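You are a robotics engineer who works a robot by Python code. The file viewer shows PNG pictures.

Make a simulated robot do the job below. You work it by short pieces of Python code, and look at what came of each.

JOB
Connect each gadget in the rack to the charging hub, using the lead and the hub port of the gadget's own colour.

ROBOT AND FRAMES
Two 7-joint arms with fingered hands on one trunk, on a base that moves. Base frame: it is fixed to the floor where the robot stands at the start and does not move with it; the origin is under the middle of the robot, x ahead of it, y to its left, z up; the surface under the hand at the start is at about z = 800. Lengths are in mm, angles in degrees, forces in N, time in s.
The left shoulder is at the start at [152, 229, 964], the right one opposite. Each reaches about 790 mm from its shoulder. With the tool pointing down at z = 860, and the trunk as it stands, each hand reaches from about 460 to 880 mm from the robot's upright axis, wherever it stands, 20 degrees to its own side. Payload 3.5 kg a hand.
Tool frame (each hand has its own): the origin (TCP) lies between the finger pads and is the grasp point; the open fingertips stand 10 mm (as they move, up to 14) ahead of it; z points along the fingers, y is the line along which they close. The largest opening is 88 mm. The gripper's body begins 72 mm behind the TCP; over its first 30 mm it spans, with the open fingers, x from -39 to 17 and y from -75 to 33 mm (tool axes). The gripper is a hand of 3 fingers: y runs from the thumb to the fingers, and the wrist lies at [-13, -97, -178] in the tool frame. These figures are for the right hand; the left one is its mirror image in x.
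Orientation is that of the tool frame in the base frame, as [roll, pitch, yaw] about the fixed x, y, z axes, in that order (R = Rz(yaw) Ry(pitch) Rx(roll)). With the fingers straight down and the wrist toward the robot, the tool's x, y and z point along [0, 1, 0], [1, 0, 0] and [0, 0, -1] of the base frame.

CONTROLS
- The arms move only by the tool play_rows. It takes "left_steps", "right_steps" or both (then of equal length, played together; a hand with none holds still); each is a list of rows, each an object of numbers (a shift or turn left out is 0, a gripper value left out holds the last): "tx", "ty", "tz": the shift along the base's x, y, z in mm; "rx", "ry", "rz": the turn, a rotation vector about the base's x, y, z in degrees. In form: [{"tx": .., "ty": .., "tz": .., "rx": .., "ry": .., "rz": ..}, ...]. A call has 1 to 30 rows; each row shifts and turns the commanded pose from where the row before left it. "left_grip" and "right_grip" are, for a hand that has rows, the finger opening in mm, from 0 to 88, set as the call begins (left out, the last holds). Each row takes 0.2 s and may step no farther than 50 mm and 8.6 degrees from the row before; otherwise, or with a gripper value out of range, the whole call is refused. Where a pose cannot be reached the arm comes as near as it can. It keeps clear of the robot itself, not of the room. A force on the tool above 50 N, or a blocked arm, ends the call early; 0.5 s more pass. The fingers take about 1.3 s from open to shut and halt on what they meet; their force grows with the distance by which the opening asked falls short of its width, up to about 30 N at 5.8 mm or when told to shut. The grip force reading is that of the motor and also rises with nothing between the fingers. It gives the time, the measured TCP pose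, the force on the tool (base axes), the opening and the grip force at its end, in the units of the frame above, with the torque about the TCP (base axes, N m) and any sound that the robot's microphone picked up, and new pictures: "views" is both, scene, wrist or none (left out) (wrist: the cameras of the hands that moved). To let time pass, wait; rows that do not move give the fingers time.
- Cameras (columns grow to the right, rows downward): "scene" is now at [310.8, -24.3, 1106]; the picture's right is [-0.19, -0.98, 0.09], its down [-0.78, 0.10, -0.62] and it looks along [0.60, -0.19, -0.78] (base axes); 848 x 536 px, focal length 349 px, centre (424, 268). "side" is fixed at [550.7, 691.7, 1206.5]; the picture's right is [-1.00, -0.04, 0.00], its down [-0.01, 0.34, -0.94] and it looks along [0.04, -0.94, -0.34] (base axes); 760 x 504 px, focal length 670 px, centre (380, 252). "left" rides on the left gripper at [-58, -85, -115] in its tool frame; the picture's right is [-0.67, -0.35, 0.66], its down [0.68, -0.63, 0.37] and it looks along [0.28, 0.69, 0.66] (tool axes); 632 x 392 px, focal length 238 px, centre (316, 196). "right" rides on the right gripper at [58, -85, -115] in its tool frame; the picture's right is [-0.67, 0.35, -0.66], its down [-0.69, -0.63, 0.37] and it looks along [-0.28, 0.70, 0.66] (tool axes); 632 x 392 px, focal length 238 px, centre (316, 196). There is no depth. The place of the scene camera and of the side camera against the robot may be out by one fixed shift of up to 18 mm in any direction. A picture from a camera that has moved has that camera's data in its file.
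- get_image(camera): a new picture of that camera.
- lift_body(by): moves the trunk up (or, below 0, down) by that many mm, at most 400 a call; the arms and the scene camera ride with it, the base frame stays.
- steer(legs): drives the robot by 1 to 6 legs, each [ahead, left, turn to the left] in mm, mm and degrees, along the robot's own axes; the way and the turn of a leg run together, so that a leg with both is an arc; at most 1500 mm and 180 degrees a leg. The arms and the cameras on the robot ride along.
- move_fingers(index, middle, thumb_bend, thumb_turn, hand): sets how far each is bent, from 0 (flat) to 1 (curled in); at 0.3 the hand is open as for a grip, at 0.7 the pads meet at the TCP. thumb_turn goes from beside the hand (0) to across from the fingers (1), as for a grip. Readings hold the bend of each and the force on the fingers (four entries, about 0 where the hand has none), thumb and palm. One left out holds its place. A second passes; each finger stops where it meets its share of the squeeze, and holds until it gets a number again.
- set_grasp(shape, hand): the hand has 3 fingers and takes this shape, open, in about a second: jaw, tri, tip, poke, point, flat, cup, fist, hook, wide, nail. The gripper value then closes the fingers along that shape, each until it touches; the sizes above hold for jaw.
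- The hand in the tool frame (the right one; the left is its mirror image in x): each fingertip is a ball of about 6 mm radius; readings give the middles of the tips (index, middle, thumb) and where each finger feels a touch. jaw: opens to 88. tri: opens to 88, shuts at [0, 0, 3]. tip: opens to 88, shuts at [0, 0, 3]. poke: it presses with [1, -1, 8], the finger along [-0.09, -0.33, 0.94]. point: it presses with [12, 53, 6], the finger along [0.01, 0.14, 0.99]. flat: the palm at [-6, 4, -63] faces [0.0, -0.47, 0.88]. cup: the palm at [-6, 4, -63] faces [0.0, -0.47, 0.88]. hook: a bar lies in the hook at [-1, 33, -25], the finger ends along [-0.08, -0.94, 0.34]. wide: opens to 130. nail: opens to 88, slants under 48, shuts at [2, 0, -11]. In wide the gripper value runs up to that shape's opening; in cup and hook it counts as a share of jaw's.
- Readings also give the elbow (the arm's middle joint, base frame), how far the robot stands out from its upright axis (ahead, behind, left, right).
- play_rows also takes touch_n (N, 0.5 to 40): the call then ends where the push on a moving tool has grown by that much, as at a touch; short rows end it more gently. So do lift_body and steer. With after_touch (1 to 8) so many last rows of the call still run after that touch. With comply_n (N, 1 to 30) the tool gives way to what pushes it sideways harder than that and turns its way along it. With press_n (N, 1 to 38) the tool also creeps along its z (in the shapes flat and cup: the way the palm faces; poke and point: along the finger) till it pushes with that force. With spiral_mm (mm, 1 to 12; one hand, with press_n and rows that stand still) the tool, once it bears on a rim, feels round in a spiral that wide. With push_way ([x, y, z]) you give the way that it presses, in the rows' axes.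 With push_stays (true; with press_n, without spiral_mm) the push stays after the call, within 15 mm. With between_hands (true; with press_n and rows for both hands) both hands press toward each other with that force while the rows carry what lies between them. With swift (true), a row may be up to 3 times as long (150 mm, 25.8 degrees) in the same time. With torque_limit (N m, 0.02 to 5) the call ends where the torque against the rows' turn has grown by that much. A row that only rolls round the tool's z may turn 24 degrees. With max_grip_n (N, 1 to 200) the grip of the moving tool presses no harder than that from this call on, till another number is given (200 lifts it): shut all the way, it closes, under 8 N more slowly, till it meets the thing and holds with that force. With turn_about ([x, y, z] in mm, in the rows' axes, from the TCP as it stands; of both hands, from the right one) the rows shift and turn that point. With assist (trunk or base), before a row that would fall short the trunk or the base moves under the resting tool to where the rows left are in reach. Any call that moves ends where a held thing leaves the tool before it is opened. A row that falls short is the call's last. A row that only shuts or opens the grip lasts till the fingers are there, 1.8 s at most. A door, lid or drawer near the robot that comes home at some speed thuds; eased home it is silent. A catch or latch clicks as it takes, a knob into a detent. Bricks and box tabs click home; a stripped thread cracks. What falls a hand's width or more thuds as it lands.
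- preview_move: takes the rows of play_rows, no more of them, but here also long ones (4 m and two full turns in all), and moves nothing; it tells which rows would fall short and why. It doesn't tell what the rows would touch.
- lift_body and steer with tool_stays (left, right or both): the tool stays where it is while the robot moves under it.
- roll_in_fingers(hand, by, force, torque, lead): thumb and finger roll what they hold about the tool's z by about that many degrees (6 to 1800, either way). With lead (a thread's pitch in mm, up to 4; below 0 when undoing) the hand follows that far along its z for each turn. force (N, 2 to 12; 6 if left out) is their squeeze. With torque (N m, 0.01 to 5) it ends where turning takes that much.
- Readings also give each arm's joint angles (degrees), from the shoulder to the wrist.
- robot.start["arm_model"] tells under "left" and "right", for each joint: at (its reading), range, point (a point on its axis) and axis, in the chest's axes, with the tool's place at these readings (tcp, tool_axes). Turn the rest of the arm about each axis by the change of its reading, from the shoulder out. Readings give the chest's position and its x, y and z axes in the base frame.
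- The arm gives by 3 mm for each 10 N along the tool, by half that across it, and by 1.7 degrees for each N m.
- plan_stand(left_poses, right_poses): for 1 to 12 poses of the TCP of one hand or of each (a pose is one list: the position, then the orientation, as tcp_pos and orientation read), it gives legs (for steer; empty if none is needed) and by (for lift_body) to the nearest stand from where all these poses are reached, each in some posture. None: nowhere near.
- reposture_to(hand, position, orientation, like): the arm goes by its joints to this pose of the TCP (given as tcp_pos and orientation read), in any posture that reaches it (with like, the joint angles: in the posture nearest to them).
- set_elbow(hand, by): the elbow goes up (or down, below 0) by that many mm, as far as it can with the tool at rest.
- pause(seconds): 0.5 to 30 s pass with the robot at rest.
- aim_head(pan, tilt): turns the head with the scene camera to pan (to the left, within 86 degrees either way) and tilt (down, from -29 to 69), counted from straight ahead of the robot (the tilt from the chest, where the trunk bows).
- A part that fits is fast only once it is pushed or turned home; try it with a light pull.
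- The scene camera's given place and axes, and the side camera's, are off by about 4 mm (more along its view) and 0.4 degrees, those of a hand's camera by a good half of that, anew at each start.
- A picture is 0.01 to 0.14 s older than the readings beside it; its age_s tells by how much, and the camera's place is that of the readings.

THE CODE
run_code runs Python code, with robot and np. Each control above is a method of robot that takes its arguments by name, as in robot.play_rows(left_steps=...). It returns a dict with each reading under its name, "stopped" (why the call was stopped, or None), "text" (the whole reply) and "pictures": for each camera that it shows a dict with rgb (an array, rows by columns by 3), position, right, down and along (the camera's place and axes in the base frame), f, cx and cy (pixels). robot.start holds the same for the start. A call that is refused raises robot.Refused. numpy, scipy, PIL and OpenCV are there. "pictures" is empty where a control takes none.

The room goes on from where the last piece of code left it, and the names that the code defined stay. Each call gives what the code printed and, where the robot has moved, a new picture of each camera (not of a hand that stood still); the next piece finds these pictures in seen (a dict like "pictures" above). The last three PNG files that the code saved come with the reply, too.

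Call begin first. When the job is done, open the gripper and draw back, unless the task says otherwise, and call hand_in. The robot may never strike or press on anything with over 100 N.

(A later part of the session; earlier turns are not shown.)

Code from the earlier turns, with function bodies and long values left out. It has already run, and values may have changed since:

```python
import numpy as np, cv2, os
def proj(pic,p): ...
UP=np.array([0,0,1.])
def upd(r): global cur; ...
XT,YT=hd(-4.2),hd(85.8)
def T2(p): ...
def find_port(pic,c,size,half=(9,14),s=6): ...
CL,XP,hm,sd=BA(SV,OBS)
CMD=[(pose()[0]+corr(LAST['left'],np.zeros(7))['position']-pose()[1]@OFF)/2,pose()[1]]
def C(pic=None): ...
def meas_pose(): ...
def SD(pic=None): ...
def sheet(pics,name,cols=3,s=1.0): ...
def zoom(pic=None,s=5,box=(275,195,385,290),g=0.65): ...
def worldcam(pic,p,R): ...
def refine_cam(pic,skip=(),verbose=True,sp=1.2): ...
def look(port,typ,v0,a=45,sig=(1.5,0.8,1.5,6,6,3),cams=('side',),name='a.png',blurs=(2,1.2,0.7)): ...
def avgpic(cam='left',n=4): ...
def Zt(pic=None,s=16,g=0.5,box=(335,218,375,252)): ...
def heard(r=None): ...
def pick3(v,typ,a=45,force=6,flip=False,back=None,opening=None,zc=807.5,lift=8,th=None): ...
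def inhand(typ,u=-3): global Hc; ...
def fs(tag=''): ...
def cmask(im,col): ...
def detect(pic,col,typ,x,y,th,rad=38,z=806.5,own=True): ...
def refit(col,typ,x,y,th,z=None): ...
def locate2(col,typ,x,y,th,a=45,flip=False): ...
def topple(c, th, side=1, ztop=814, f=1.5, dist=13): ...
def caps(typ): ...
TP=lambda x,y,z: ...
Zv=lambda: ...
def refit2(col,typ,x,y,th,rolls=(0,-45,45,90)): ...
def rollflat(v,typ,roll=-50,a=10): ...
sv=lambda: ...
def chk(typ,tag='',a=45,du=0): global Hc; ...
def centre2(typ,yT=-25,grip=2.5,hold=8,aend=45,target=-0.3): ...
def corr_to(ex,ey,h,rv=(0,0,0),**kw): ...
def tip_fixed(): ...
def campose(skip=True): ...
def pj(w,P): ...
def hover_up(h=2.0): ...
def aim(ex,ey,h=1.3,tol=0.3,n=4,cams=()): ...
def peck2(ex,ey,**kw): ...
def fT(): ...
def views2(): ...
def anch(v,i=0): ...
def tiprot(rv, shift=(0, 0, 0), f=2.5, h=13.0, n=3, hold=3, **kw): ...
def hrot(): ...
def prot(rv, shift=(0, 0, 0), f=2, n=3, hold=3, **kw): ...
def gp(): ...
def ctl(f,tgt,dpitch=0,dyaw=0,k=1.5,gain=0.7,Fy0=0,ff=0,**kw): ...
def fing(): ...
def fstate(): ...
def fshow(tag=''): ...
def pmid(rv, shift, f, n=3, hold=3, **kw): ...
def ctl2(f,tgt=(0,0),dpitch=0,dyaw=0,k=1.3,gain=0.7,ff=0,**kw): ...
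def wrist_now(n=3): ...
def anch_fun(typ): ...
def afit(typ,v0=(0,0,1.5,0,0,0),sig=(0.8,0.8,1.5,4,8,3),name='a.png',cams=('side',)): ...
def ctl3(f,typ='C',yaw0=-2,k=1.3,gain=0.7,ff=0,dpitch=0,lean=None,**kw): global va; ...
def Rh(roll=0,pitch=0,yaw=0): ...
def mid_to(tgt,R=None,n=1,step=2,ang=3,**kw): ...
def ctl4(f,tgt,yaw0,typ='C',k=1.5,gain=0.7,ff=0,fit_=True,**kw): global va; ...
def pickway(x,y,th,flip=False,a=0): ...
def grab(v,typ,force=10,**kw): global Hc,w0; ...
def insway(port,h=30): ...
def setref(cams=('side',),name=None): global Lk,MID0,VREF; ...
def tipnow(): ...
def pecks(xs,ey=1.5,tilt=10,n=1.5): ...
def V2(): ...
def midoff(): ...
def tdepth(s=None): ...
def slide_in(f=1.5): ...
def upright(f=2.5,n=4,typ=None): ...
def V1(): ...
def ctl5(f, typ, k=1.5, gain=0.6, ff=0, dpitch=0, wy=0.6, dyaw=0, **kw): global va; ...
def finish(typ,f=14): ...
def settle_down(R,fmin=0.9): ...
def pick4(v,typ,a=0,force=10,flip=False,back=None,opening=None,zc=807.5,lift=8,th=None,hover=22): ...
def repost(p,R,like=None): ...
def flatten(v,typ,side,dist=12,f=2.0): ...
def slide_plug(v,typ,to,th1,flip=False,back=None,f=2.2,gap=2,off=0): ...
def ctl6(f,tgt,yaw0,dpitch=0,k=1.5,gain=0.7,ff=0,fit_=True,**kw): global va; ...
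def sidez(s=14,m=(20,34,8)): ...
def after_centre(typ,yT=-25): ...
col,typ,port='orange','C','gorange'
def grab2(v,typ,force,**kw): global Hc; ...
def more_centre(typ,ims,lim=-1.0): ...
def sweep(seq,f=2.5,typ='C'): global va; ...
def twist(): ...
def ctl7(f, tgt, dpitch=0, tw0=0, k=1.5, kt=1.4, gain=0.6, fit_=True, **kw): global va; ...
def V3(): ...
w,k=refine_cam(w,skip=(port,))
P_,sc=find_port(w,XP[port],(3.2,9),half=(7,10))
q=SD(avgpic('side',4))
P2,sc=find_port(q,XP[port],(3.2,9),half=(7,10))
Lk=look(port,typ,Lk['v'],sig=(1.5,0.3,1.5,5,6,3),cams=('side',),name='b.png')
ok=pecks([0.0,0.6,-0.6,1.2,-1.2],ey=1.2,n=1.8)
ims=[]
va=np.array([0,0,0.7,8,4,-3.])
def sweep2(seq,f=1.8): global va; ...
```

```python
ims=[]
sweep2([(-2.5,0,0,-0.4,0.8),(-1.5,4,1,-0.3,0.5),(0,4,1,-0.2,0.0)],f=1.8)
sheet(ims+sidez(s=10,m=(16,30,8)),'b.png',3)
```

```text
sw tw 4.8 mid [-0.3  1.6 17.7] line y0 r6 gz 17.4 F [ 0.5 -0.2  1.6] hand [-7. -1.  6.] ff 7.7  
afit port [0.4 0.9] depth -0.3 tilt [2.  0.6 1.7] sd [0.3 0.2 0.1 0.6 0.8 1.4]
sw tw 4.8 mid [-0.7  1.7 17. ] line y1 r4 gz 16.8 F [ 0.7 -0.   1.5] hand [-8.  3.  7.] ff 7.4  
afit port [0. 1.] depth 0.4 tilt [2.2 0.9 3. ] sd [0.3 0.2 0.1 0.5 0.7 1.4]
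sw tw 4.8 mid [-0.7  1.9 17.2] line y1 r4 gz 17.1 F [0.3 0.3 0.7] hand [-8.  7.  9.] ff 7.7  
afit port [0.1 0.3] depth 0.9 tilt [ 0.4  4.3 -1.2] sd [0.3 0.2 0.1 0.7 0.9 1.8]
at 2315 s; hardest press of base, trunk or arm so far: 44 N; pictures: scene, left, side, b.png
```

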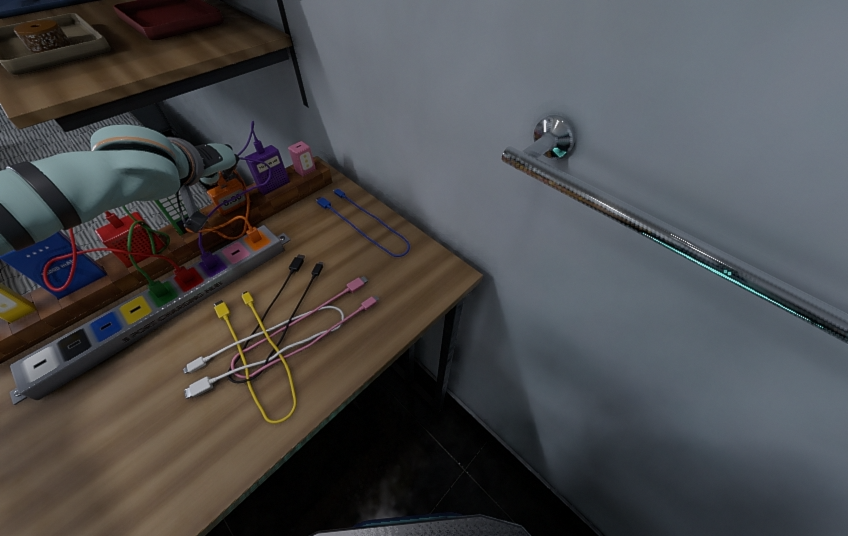

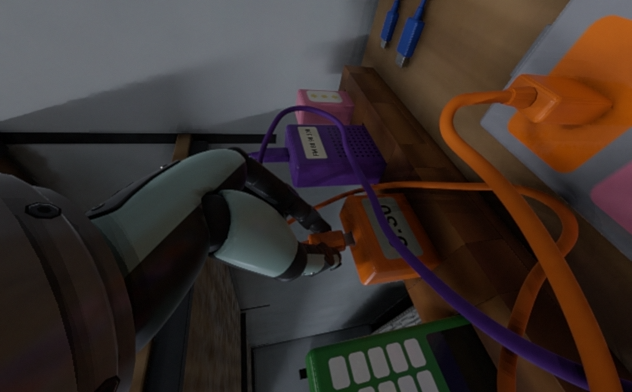

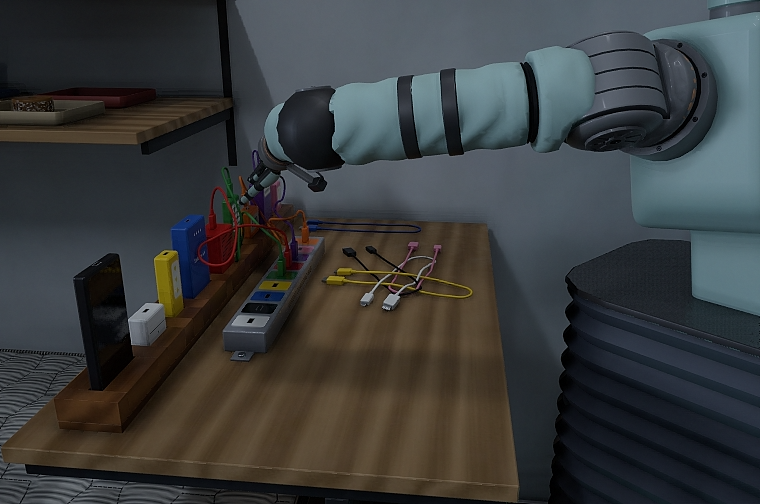

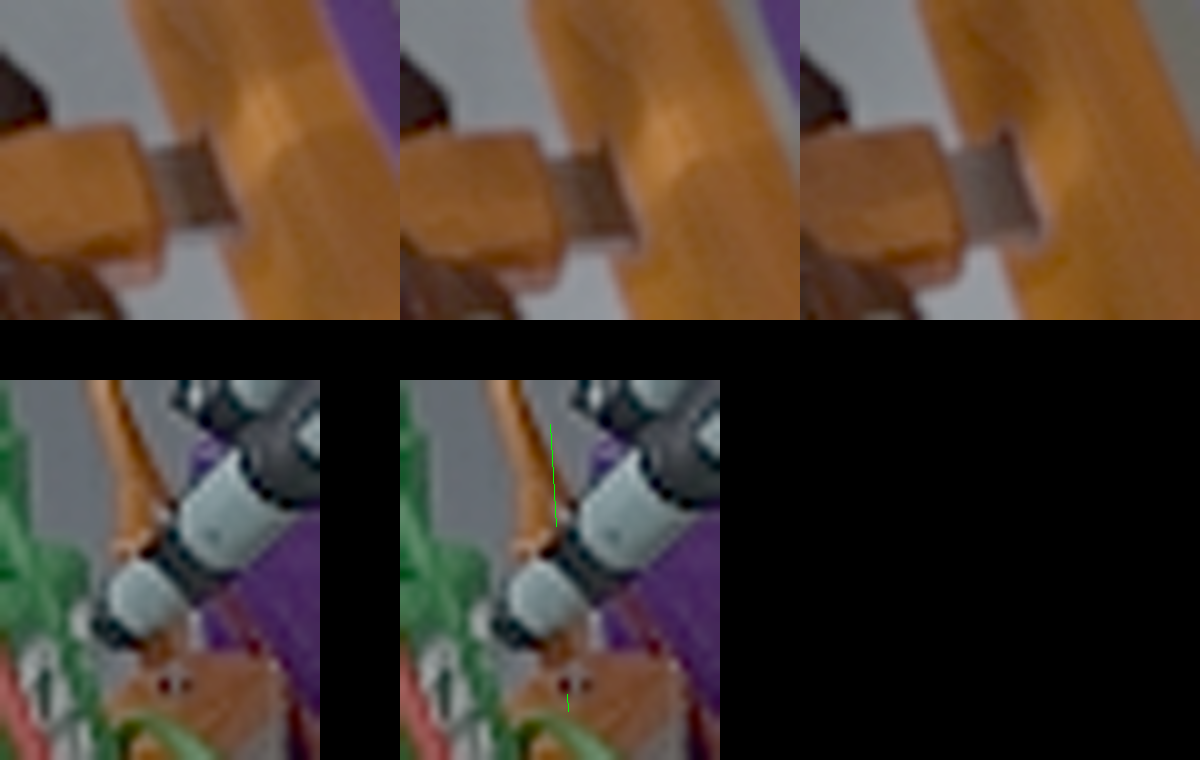

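```python
ims=[]
pmid([0,0,0],-XT*0.8,1.8,n=2,hold=3,max_grip_n=2.5);fshow('loose tw %.1f'%twist())
for i in range(3):
    s=fstate();rz=float(np.clip(0.7*(0.5-s['yaw']),-2,2));rx=float(np.clip(0.6*(3.5-s['roll']),-2,2));dy=float(np.clip(0.5*(1.8-s['mid'][1]),-0.6,0.6))
    sweep2([(rx,4.5,rz,-0.5,dy)],f=2.0)
sheet(ims+sidez(s=10,m=(16,30,8)),'b.png',3)
```

```text
loose tw 3.2 mid [ 0.   2.7 16.9] line y5 r2 gz 16.3 F [0.4 0.6 2.4] hand [-8.  7.  9.] ff 5.8  
sw tw 3.3 mid [-0.4  1.2 17.4] line y3 r4 gz 16.9 F [ 0.5 -0.3  2.4] hand [-6. 11.  7.] ff 5.3  
afit port [ 0.3 -0. ] depth 1.4 tilt [-1.5  1.9 -1.9] sd [0.3 0.2 0.2 0.9 1.2 1.6]
sw tw 3.3 mid [-1.   1.5 16.4] line y1 r4 gz 16.1 F [0.9 0.1 2.5] hand [-6. 16.  6.] ff 5.5  
afit port [-0.2 -0.5] depth 1.9 tilt [-1.9  1.8 -3.9] sd [0.3 0.2 0.3 1.  1.4 1.2]
sw tw 3.3 mid [-2.1  1.6 17.1] line y0 r4 gz 17.0 F [0.9 0.3 2. ] hand [-6. 20.  5.] ff 5.5  
afit port [ 0.1 -0.6] depth 1.8 tilt [-2.7 -1.2 -2.6] sd [0.4 0.3 0.3 0.9 1.3 2.2]
at 2320 s; hardest press of base, trunk or arm so far: 44 N; pictures: scene, left, side, b.png
```

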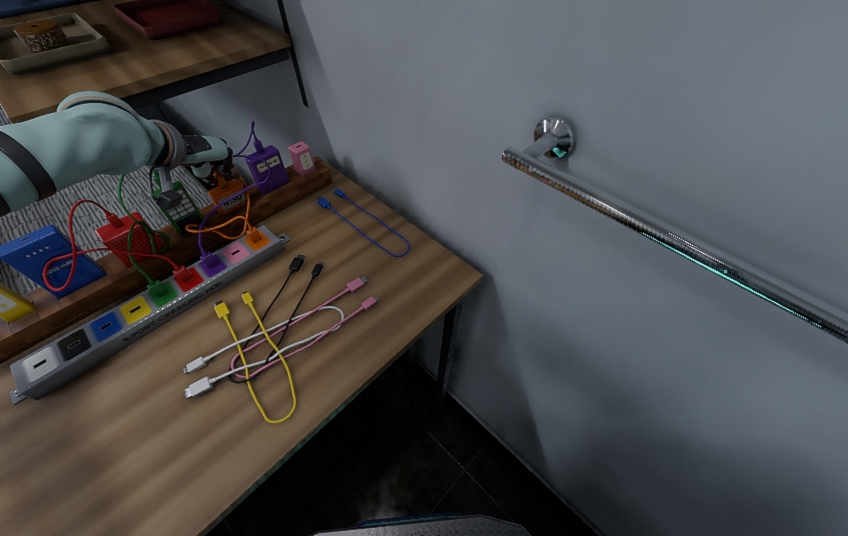

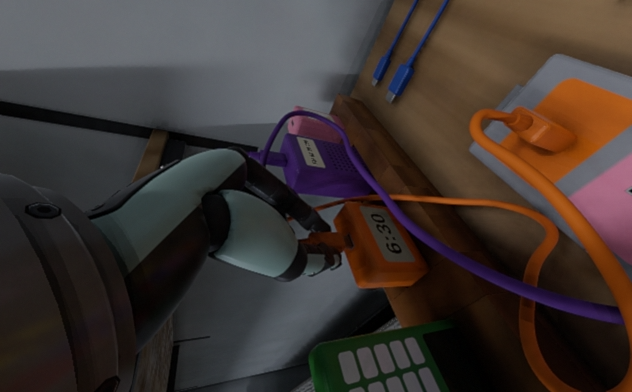

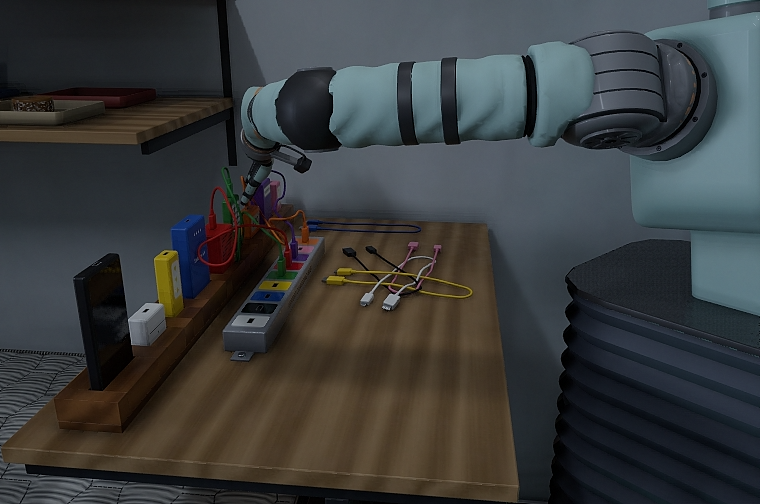

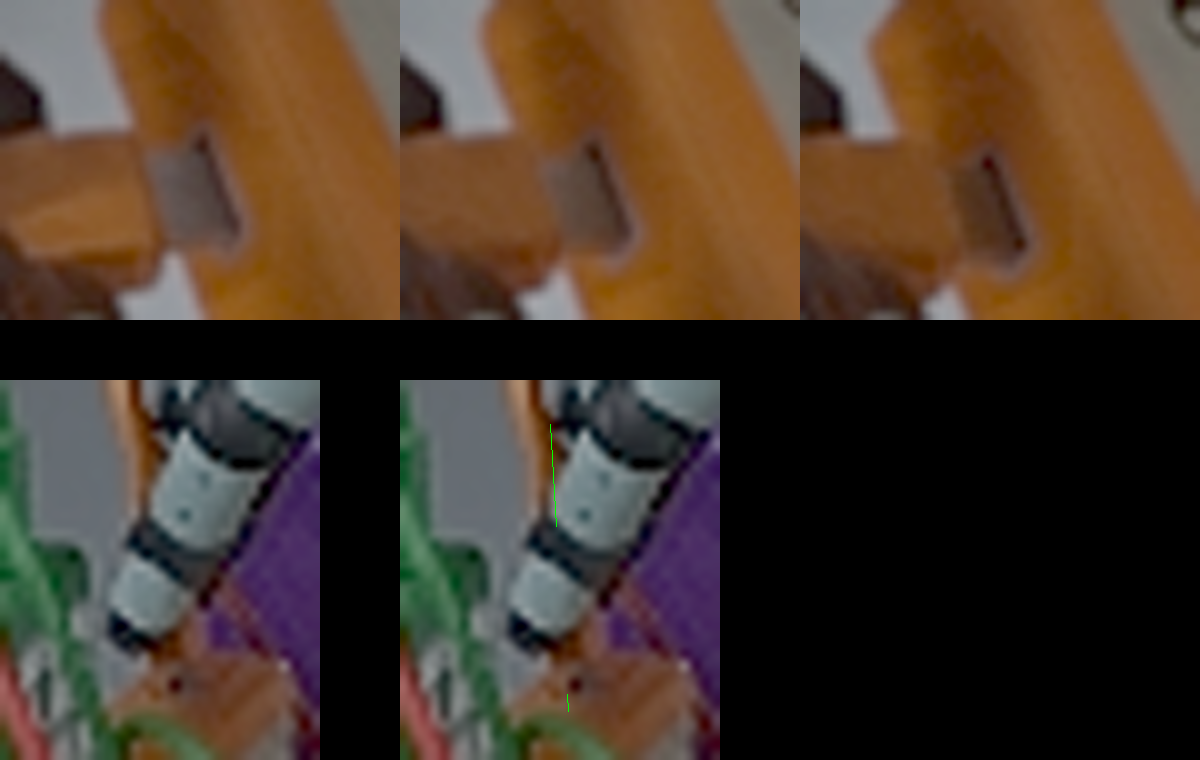

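```python
def ctl8(f,tgt,yaw0,k=1.0,gain=0.6,lim=1.5,dpitch=0,fit_=True,**kw):
    global va
    s=fstate();F=fT();d=np.clip(gain*(np.array(tgt)-s['mid'][:2]),-0.8,0.8);R=CMD[1]
    ax=R[:,0]*np.sign(R[:,0]@XT);share=float(np.clip(k*(F[1]-d[1]*0.7),-lim,lim));rz=float(np.clip(0.5*(yaw0-s['yaw']),-2,2))
    pmid(ax*share+UP*rz+YT*dpitch,XT*d[0]+YT*d[1],f,**kw);hd_=bool(heard());s=fshow('f%.1f tw %.1f'%(f,twist()))
    if fit_: va=afit(typ,v0=np.r_[0,0.0,va[2],va[3:]*0.5],sig=(0.5,0.5,1.5,4,8,3),name=None)
    ims.extend(V1());return hd_
ims=[]
ctl8(2.5,(-1.7,1.0),0.5,max_grip_n=6,hold=4)
for f in (4.5,6.5,8):
    h_=ctl8(f,(-1.7,1.0),0.5,hold=4)
    if h_ or abs(fT()[1])>1.5 or twist()>6: break
sheet(ims,'b.png',4)
```

```text
f2.5 tw 3.4 mid [-2.   0.8 16.8] line y-1 r3 gz 16.8 F [ 1.1 -0.5  2.5] hand [-5. 20.  6.] ff 9.0  
afit port [-0.4 -0.5] depth 1.8 tilt [-2.4 -2.6 -2.9] sd [0.3 0.3 0.3 1.  1.1 1.8]
f4.5 tw 3.4 mid [-1.5  0.8 17.2] line y-0 r3 gz 17.2 F [ 1.4 -0.1  3.9] hand [-6. 20.  6.] ff 8.8  
afit port [-0.5  0.2] depth 0.4 tilt [-5.9 -9.4 -1.1] sd [0.3 0.2 0.4 0.7 1.  1.5]
f6.5 tw 3.0 mid [-0.8  1.3 15. ] line y1 r2 gz 15.1 F [ 1.4 -0.7  6.1] hand [-6. 20.  6.] ff 9.2  
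afit port [0.4 0.2] depth 1.2 tilt [-5.7 -5.8 -0.3] sd [0.3 0.3 0.3 0.8 1.  1.8]
f8.0 tw 3.5 mid [-0.7  0.1 14.2] line y-1 r3 gz 14.1 F [ 1.6 -0.6  7. ] hand [-7. 20.  6.] ff 9.3  
afit port [ 0.  -0.1] depth 1.9 tilt [-3.5 -5.7 -1.7] sd [0.3 0.3 0.3 0.9 1.1 1.9]
at 2326 s; hardest press of base, trunk or arm so far: 44 N; pictures: scene, left, side, b.png
```

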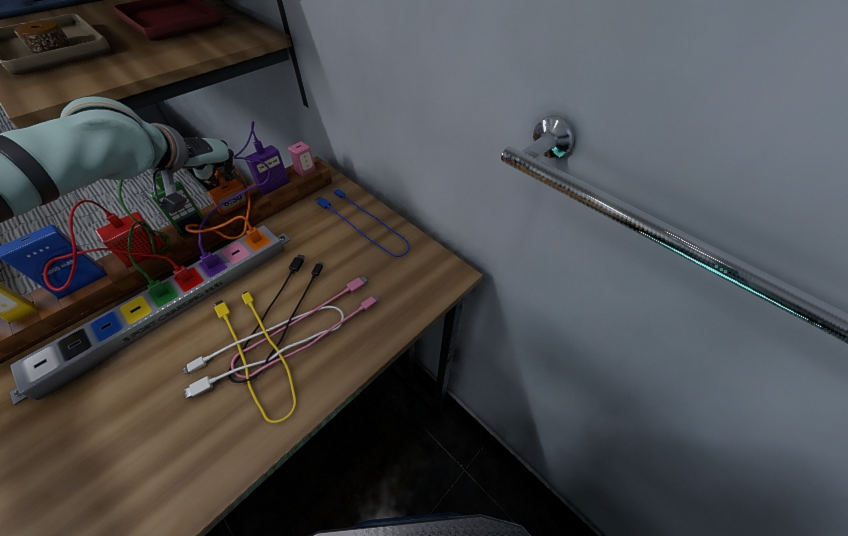

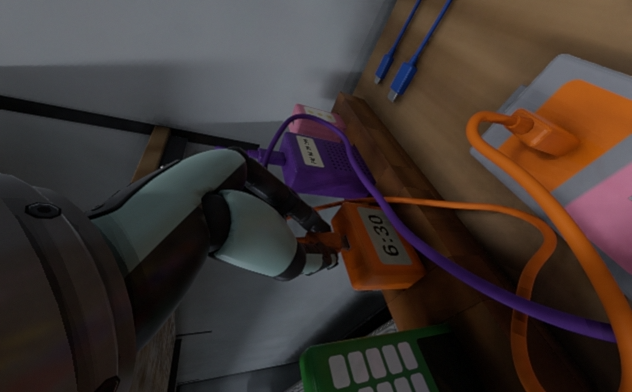

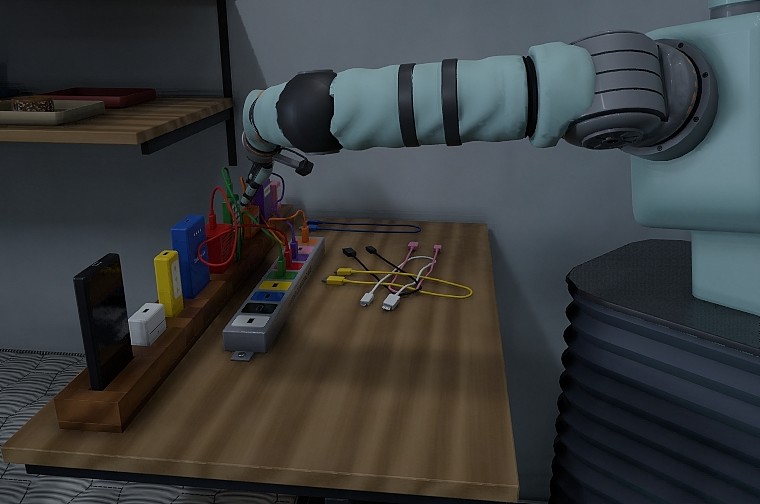

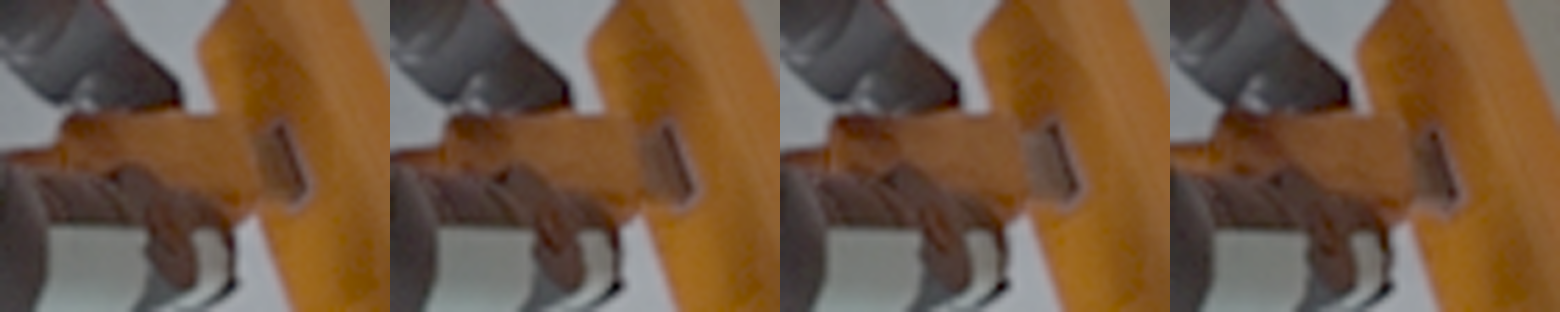

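```python
ims=[]
h_=ctl8(8,(-0.4,0.8),0.5,max_grip_n=8,hold=4)
for f in (10,11.5,13):
    if h_ or abs(fT()[1])>2 or twist()>6.5: break
    h_=ctl8(f,(-0.4,0.8),0.5,hold=4)
sheet(ims,'b.png',4);print(h_)
```

```text
f8.0 tw 5.8 mid [-1.2 -0.8 13.9] line y-5 r10 gz 13.4 F [ 1.3 -1.6  7.6] hand [-7. 20.  6.] ff 11.0  
afit port [-0.2 -0.6] depth 2.4 tilt [ 0.5 -5.6 -4.3] sd [0.3 0.3 0.3 0.9 1.2 2.1]
f10.0 tw 7.8 mid [-0.8 -1.2 12.4] line y-8 r11 gz 11.9 F [ 1.4 -1.9  9. ] hand [-9. 20.  7.] ff 11.2  
afit port [-0.3 -0.4] depth 2.5 tilt [ 0.9 -3.6  1.8] sd [0.3 0.3 0.3 1.1 1.3 1. ]
False
at 2330 s; hardest press of base, trunk or arm so far: 44 N; pictures: scene, side, b.png
```

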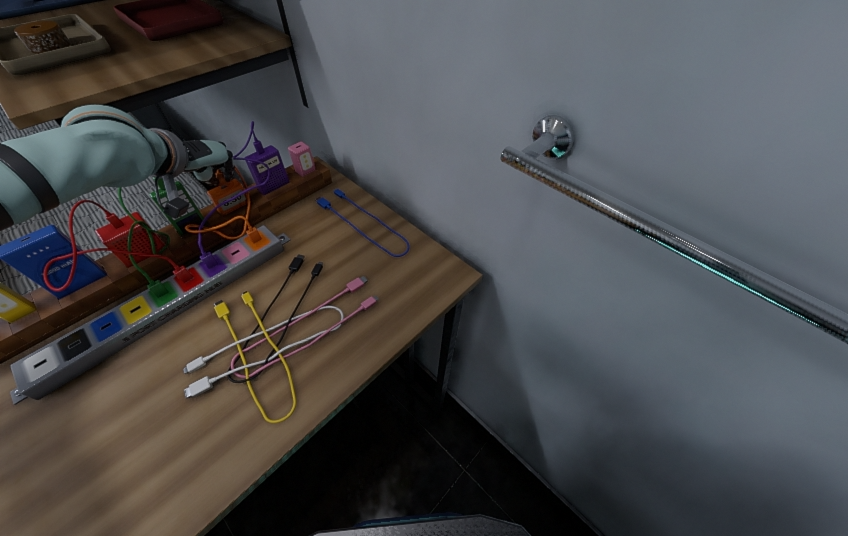

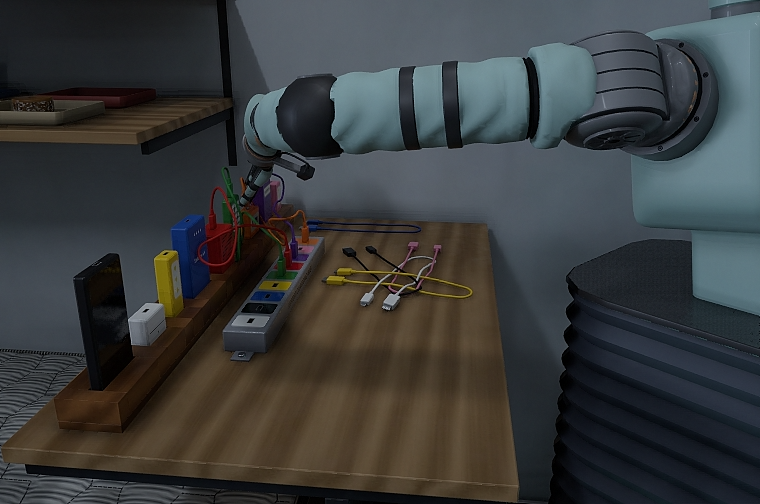

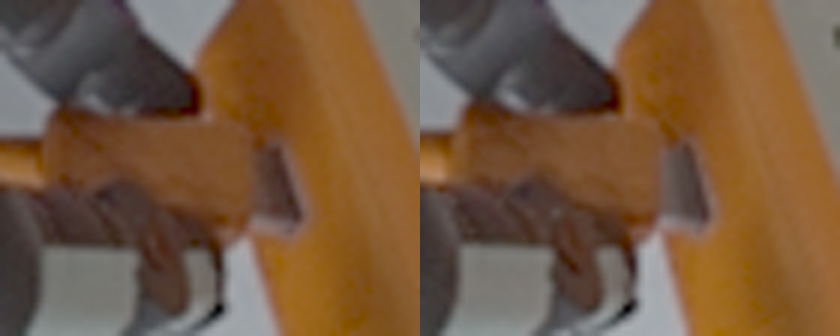

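```python
ims=[]
pmid([0,0,0],[0,0,0],1.5,n=1,hold=7);fshow('ease tw %.1f'%twist())
pmid([0,0,0],[0,0,0],1.5,n=1,hold=4,max_grip_n=5);fshow('ease tw %.1f'%twist())
pmid([0,0,0],[0,0,0],1.5,n=1,hold=4,max_grip_n=2.5);fshow('ease tw %.1f'%twist());ims+=V1()
va=afit(typ,v0=np.r_[0,0.0,0.3,0,0,0],sig=(0.5,0.5,1.5,4,8,3),name='a.png')
sheet(ims+sidez(s=10,m=(16,30,8)),'b.png',3)
```

```text
ease tw 7.1 mid [-0.8  0.7 14.2] line y-7 r7 gz 14.4 F [ 0.5 -1.6  3.7] hand [-9. 20.  7.] ff 11.2  
ease tw 3.2 mid [ 0.5  0.8 13.9] line y4 r4 gz 14.1 F [ 0.4 -1.6  2.3] hand [-9. 20.  7.] ff 9.7  
ease tw 3.0 mid [-1.3  1.2 14.5] line y2 r-0 gz 15.0 F [ 0.6 -0.9  2.2] hand [-9. 20.  7.] ff 6.9  
afit port [ 0.9 -0.1] depth 1.7 tilt [ 0.5  4.7 -1.8] sd [0.3 0.2 0.3 0.9 1.2 2.2]
at 2335 s; hardest press of base, trunk or arm so far: 44 N; pictures: scene, left, side, a.png, b.png
```

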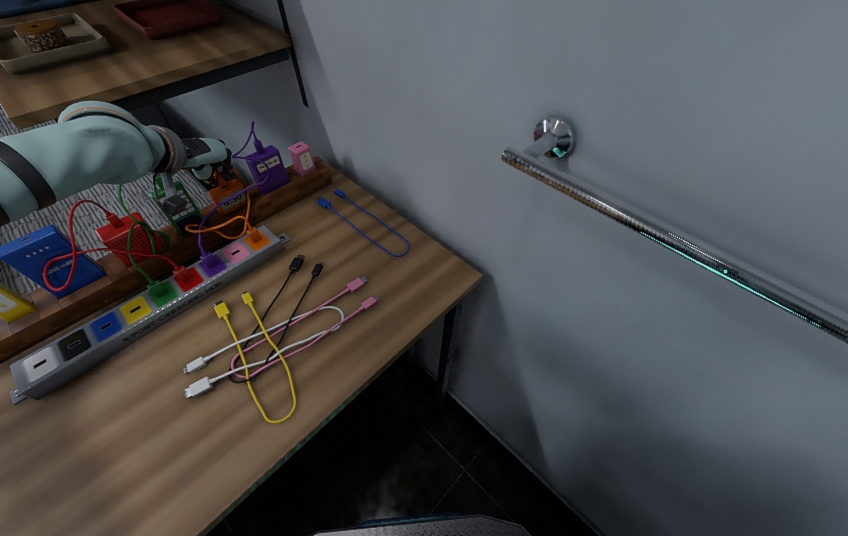

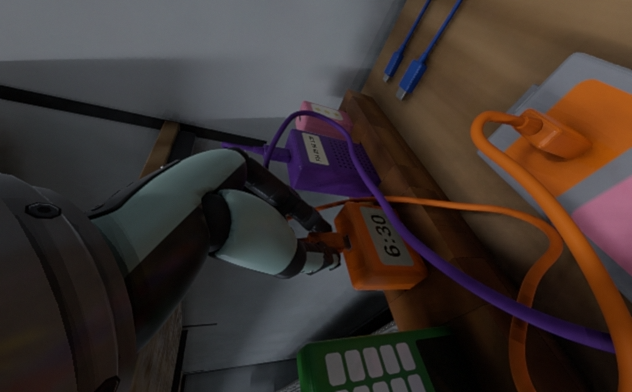

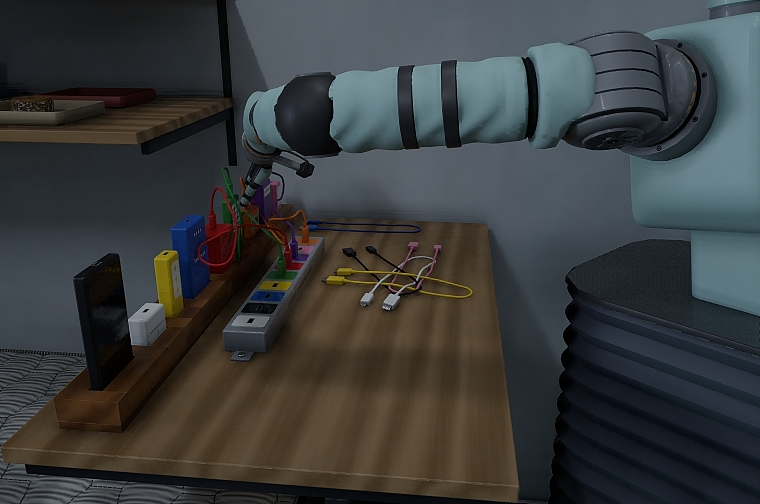

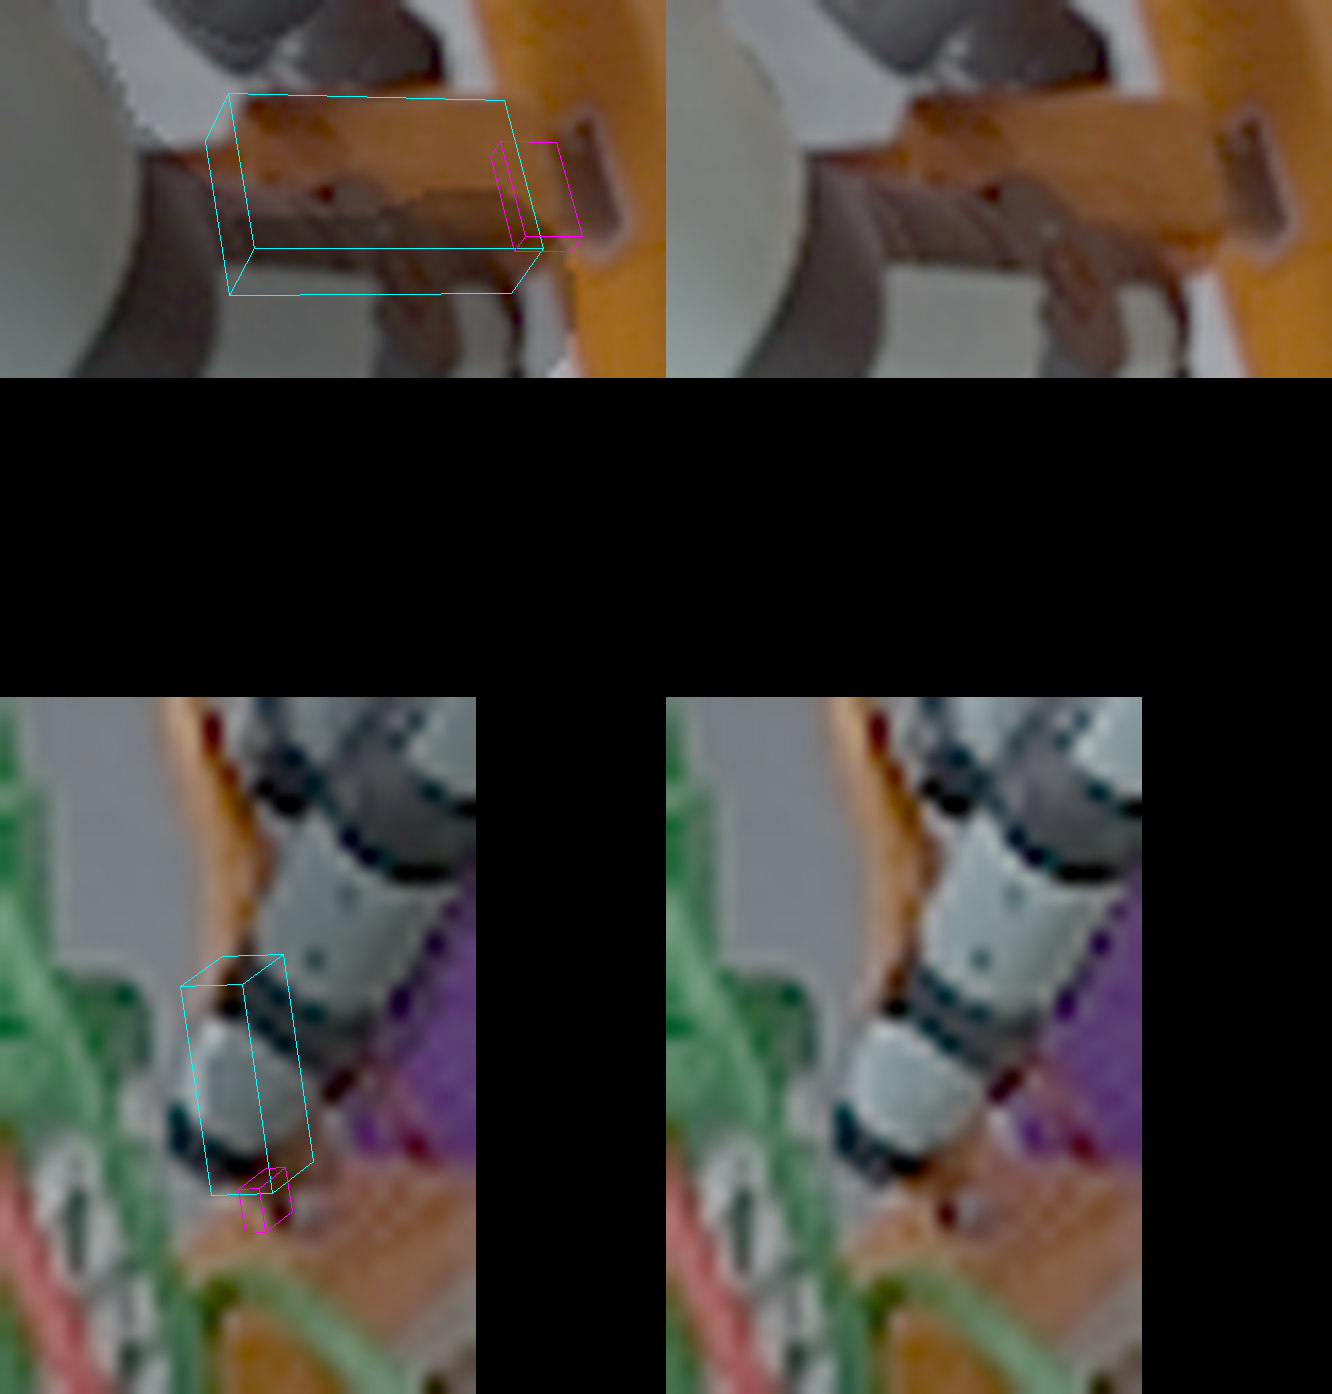

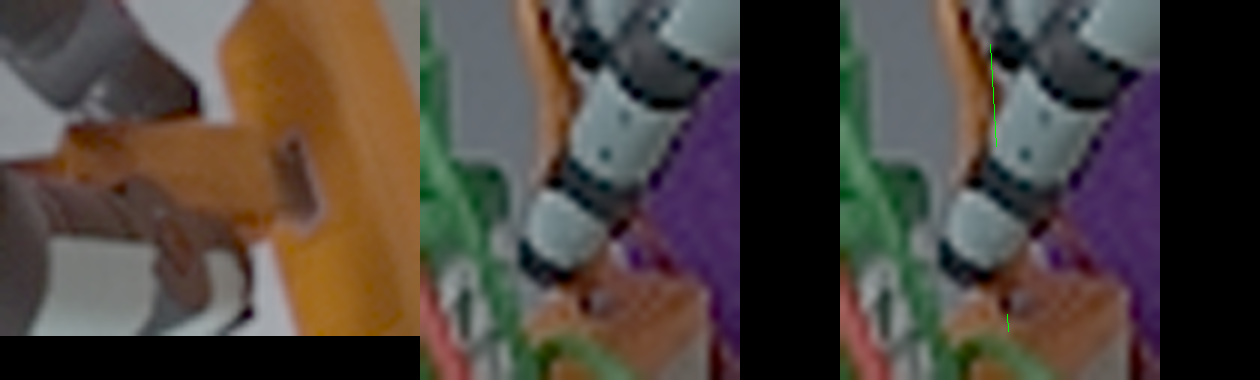

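```python
import inspect
np.set_printoptions(precision=2,suppress=True)
fshow('now')
sheet([avgpic('left',3),avgpic('side',2),avgpic('scene',2)],'a.png',2)
sheet([zoom(avgpic('left',4),10,(295,195,385,280),0.5)]+sidez(),'b.png',2)
```

```text
now mid [-1.3  1.2 14.5] line y2 r-0 gz 15.0 F [ 0.6 -0.9  2.2] hand [-9. 20.  7.] ff 6.9  
at 2335 s; hardest press of base, trunk or arm so far: 44 N; pictures: a.png, b.png
```

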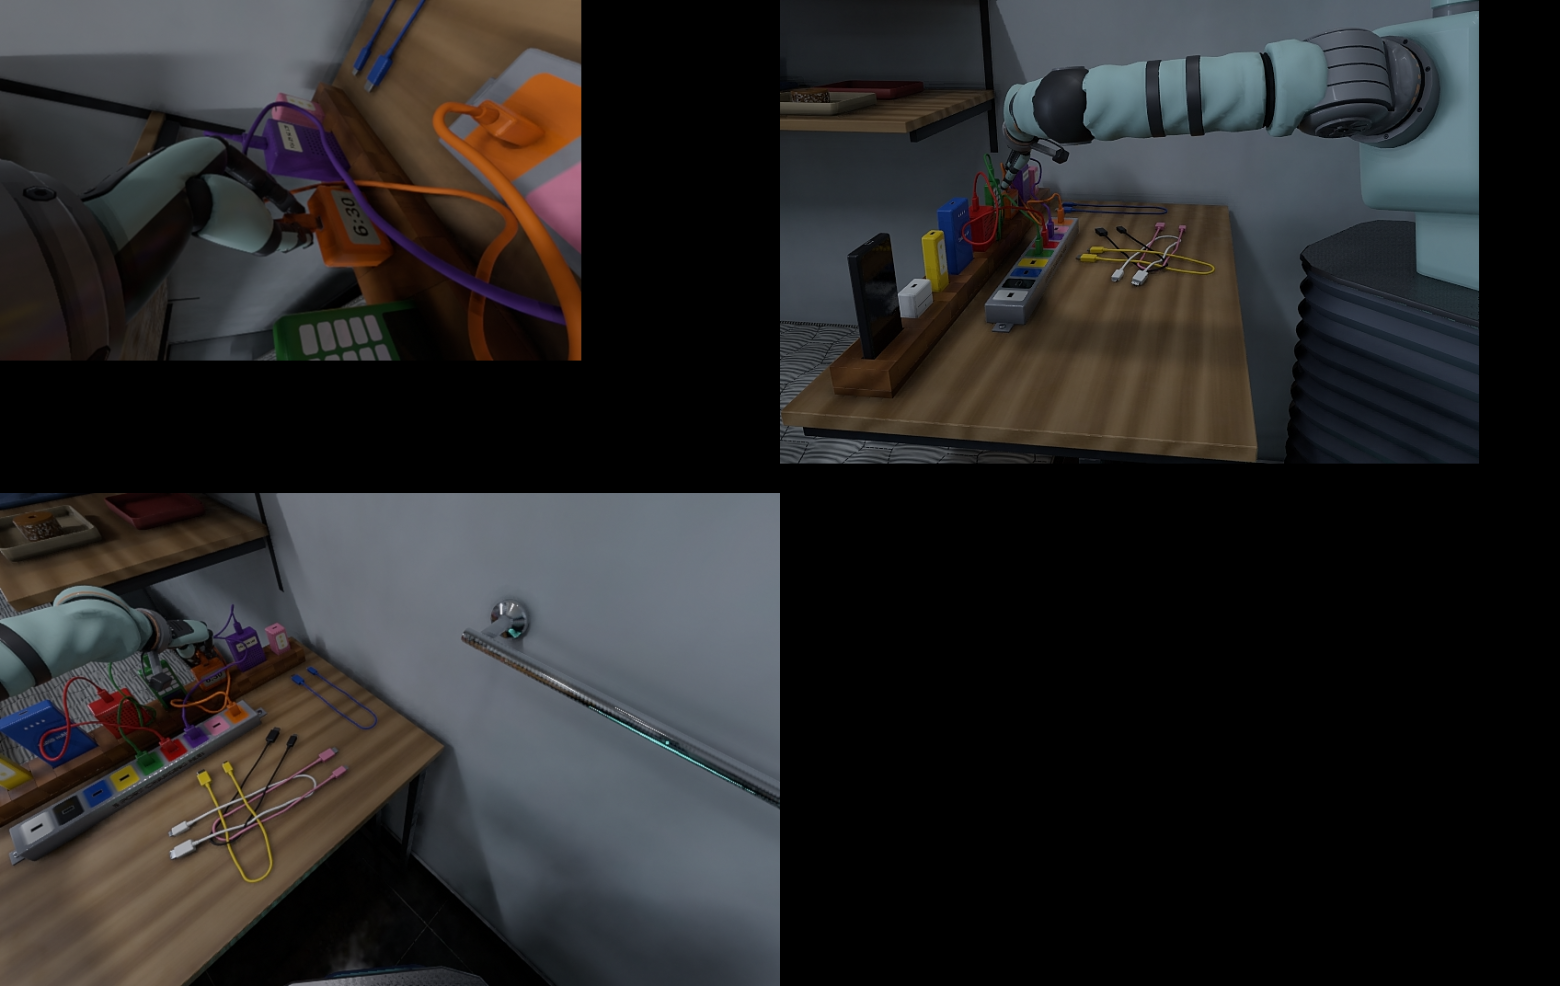

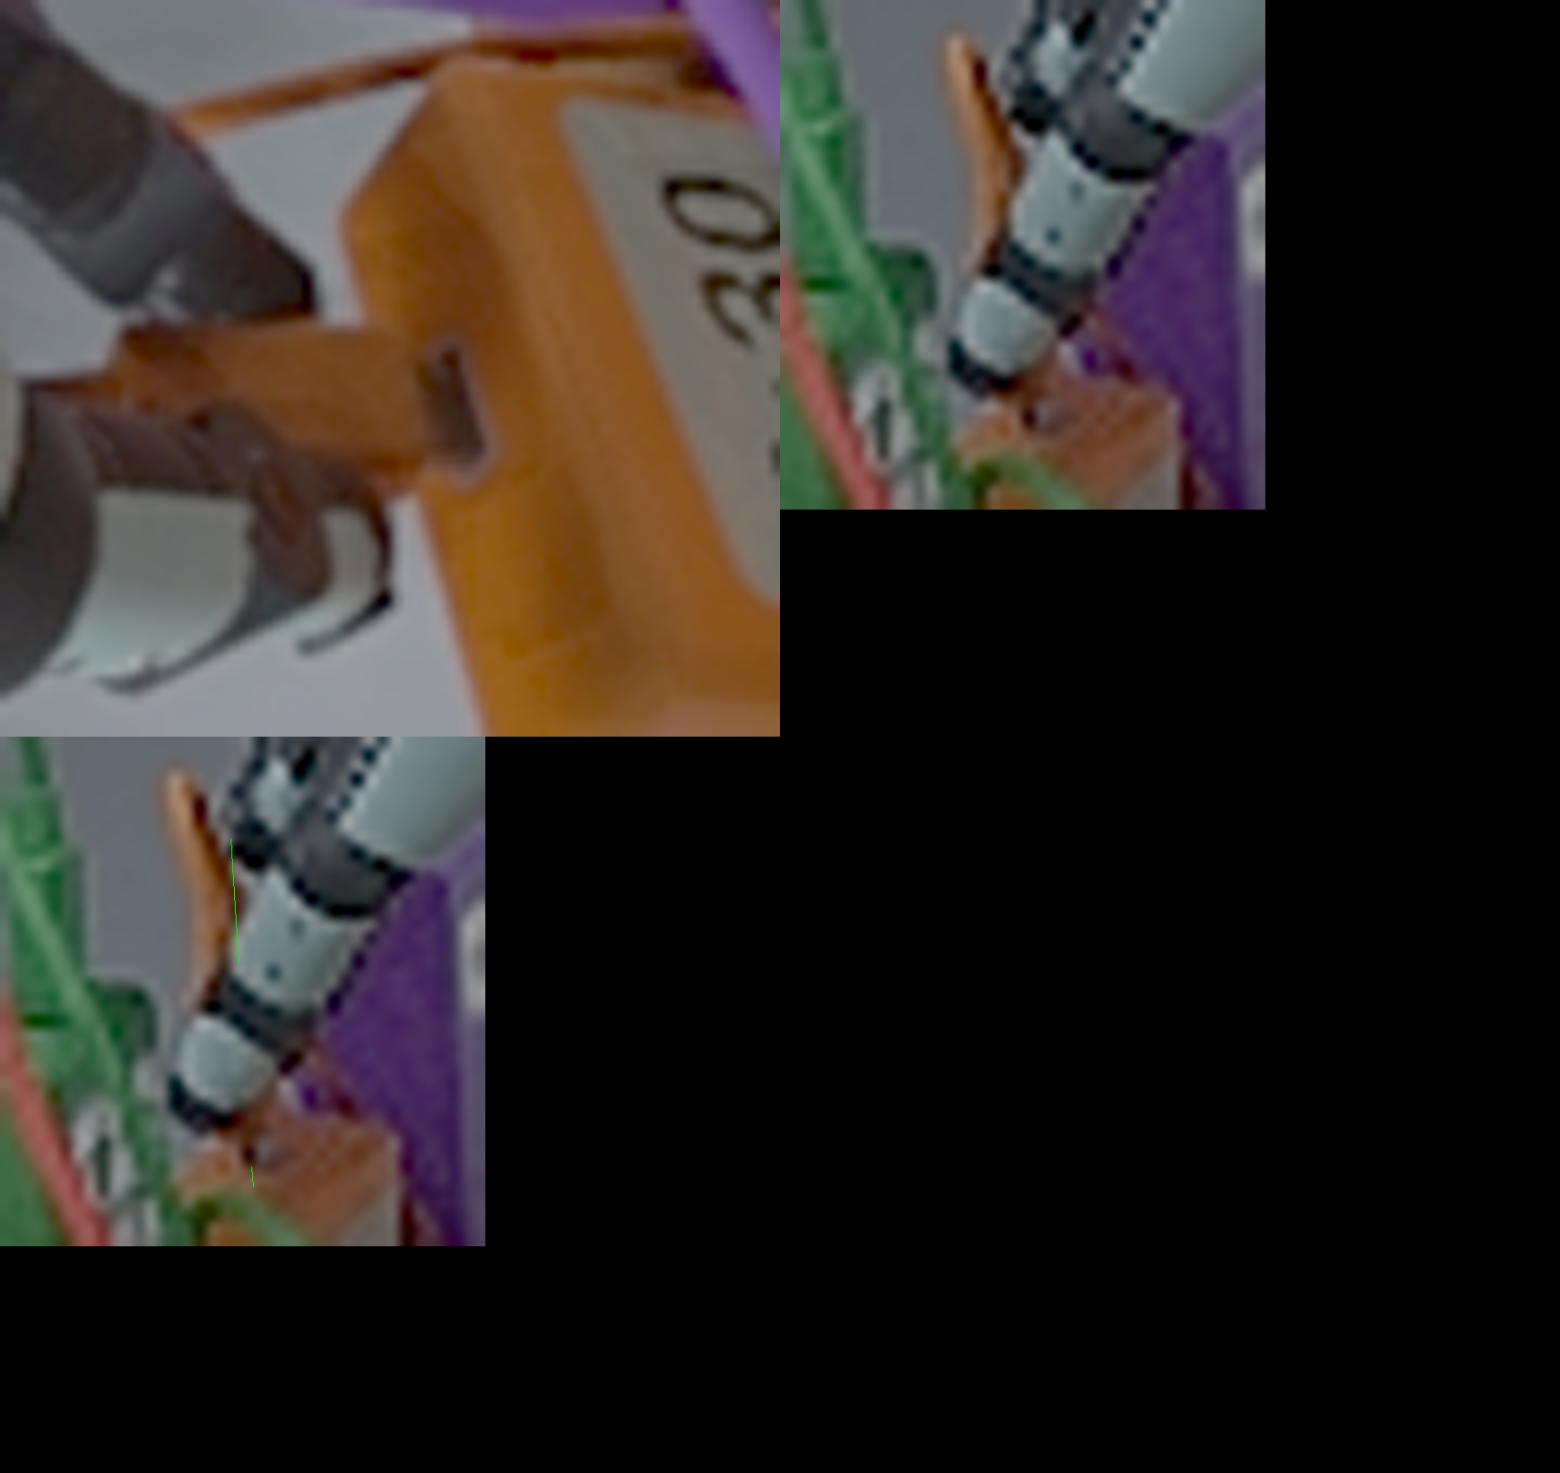

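```python
ims=[]
def stp(rx=0,ry=0,rz=0,dx=0,dy=0,f=2.0,pic=True,hold=3):
    pmid(XT*rx+YT*ry+UP*rz,XT*dx+YT*dy,f,n=2,hold=hold)
    s=fshow('(%g,%g,%g|%g,%g) tw %.1f Tq %s'%(rx,ry,rz,dx,dy,twist(),(T2(np.array(cur['left_ft_torque']))*1000).round(0) if 'left_ft_torque' in cur else ''))
    if pic: ims.append(Zt(avgpic(n=3),10,0.45,box=(305,215,365,262)))
    return s
print([k for k in cur.keys()])
stp(dy=-0.8,dx=0.5)
stp(ry=-3,dy=-0.3)
stp(ry=-2,dx=0.3)
sheet(ims,'a.png',3)
```

```text
['stopped', 'text', 'time_s', 'left_tcp_pos', 'left_orientation', 'left_ft_force', 'left_mean force', 'left_still pressing with', 'left_wrist_torque', 'left_width', 'left_grasp_force', 'left_shape', 'left_bend', 'left_finger forces', 'left_fingertips', 'left_touch', 'left_joint angles', 'left_elbow', 'right_tcp_pos', 'right_orientation', 'right_ft_force', 'right_mean force', 'right_wrist_torque', 'right_width', 'right_grasp_force', 'right_shape', 'right_bend', 'right_finger forces', 'right_fingertips', 'right_joint angles', 'right_elbow', "left joints allow a turn about the tool's z of", 'trunk travel left (down, up)', 'robot x, y, heading', 'stands out', 'chest position', 'chest axes', 'head pan, tilt', 'hardest press of base, trunk or arm so far', 'stops so far', 'pictures']
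(0,0,0|0.5,-0.8) tw 3.0 Tq  mid [-1.3  1.1 14.4] line y2 r-0 gz 14.9 F [0.4 0.1 2.2] hand [-9. 20.  7.] ff 6.7  
(0,-3,0|0,-0.3) tw 3.0 Tq  mid [-1.1  0.1 14.1] line y2 r-0 gz 14.5 F [0.2 0.3 2. ] hand [-9. 17.  7.] ff 6.7  
(0,-2,0|0.3,0) tw 3.3 Tq  mid [-0.9  0.8 13.7] line y0 r-2 gz 14.4 F [0.1 0.5 1.7] hand [-9. 15.  7.] ff 6.6
at 2338 s; hardest press of base, trunk or arm so far: 44 N; pictures: scene, left, side, a.png
```

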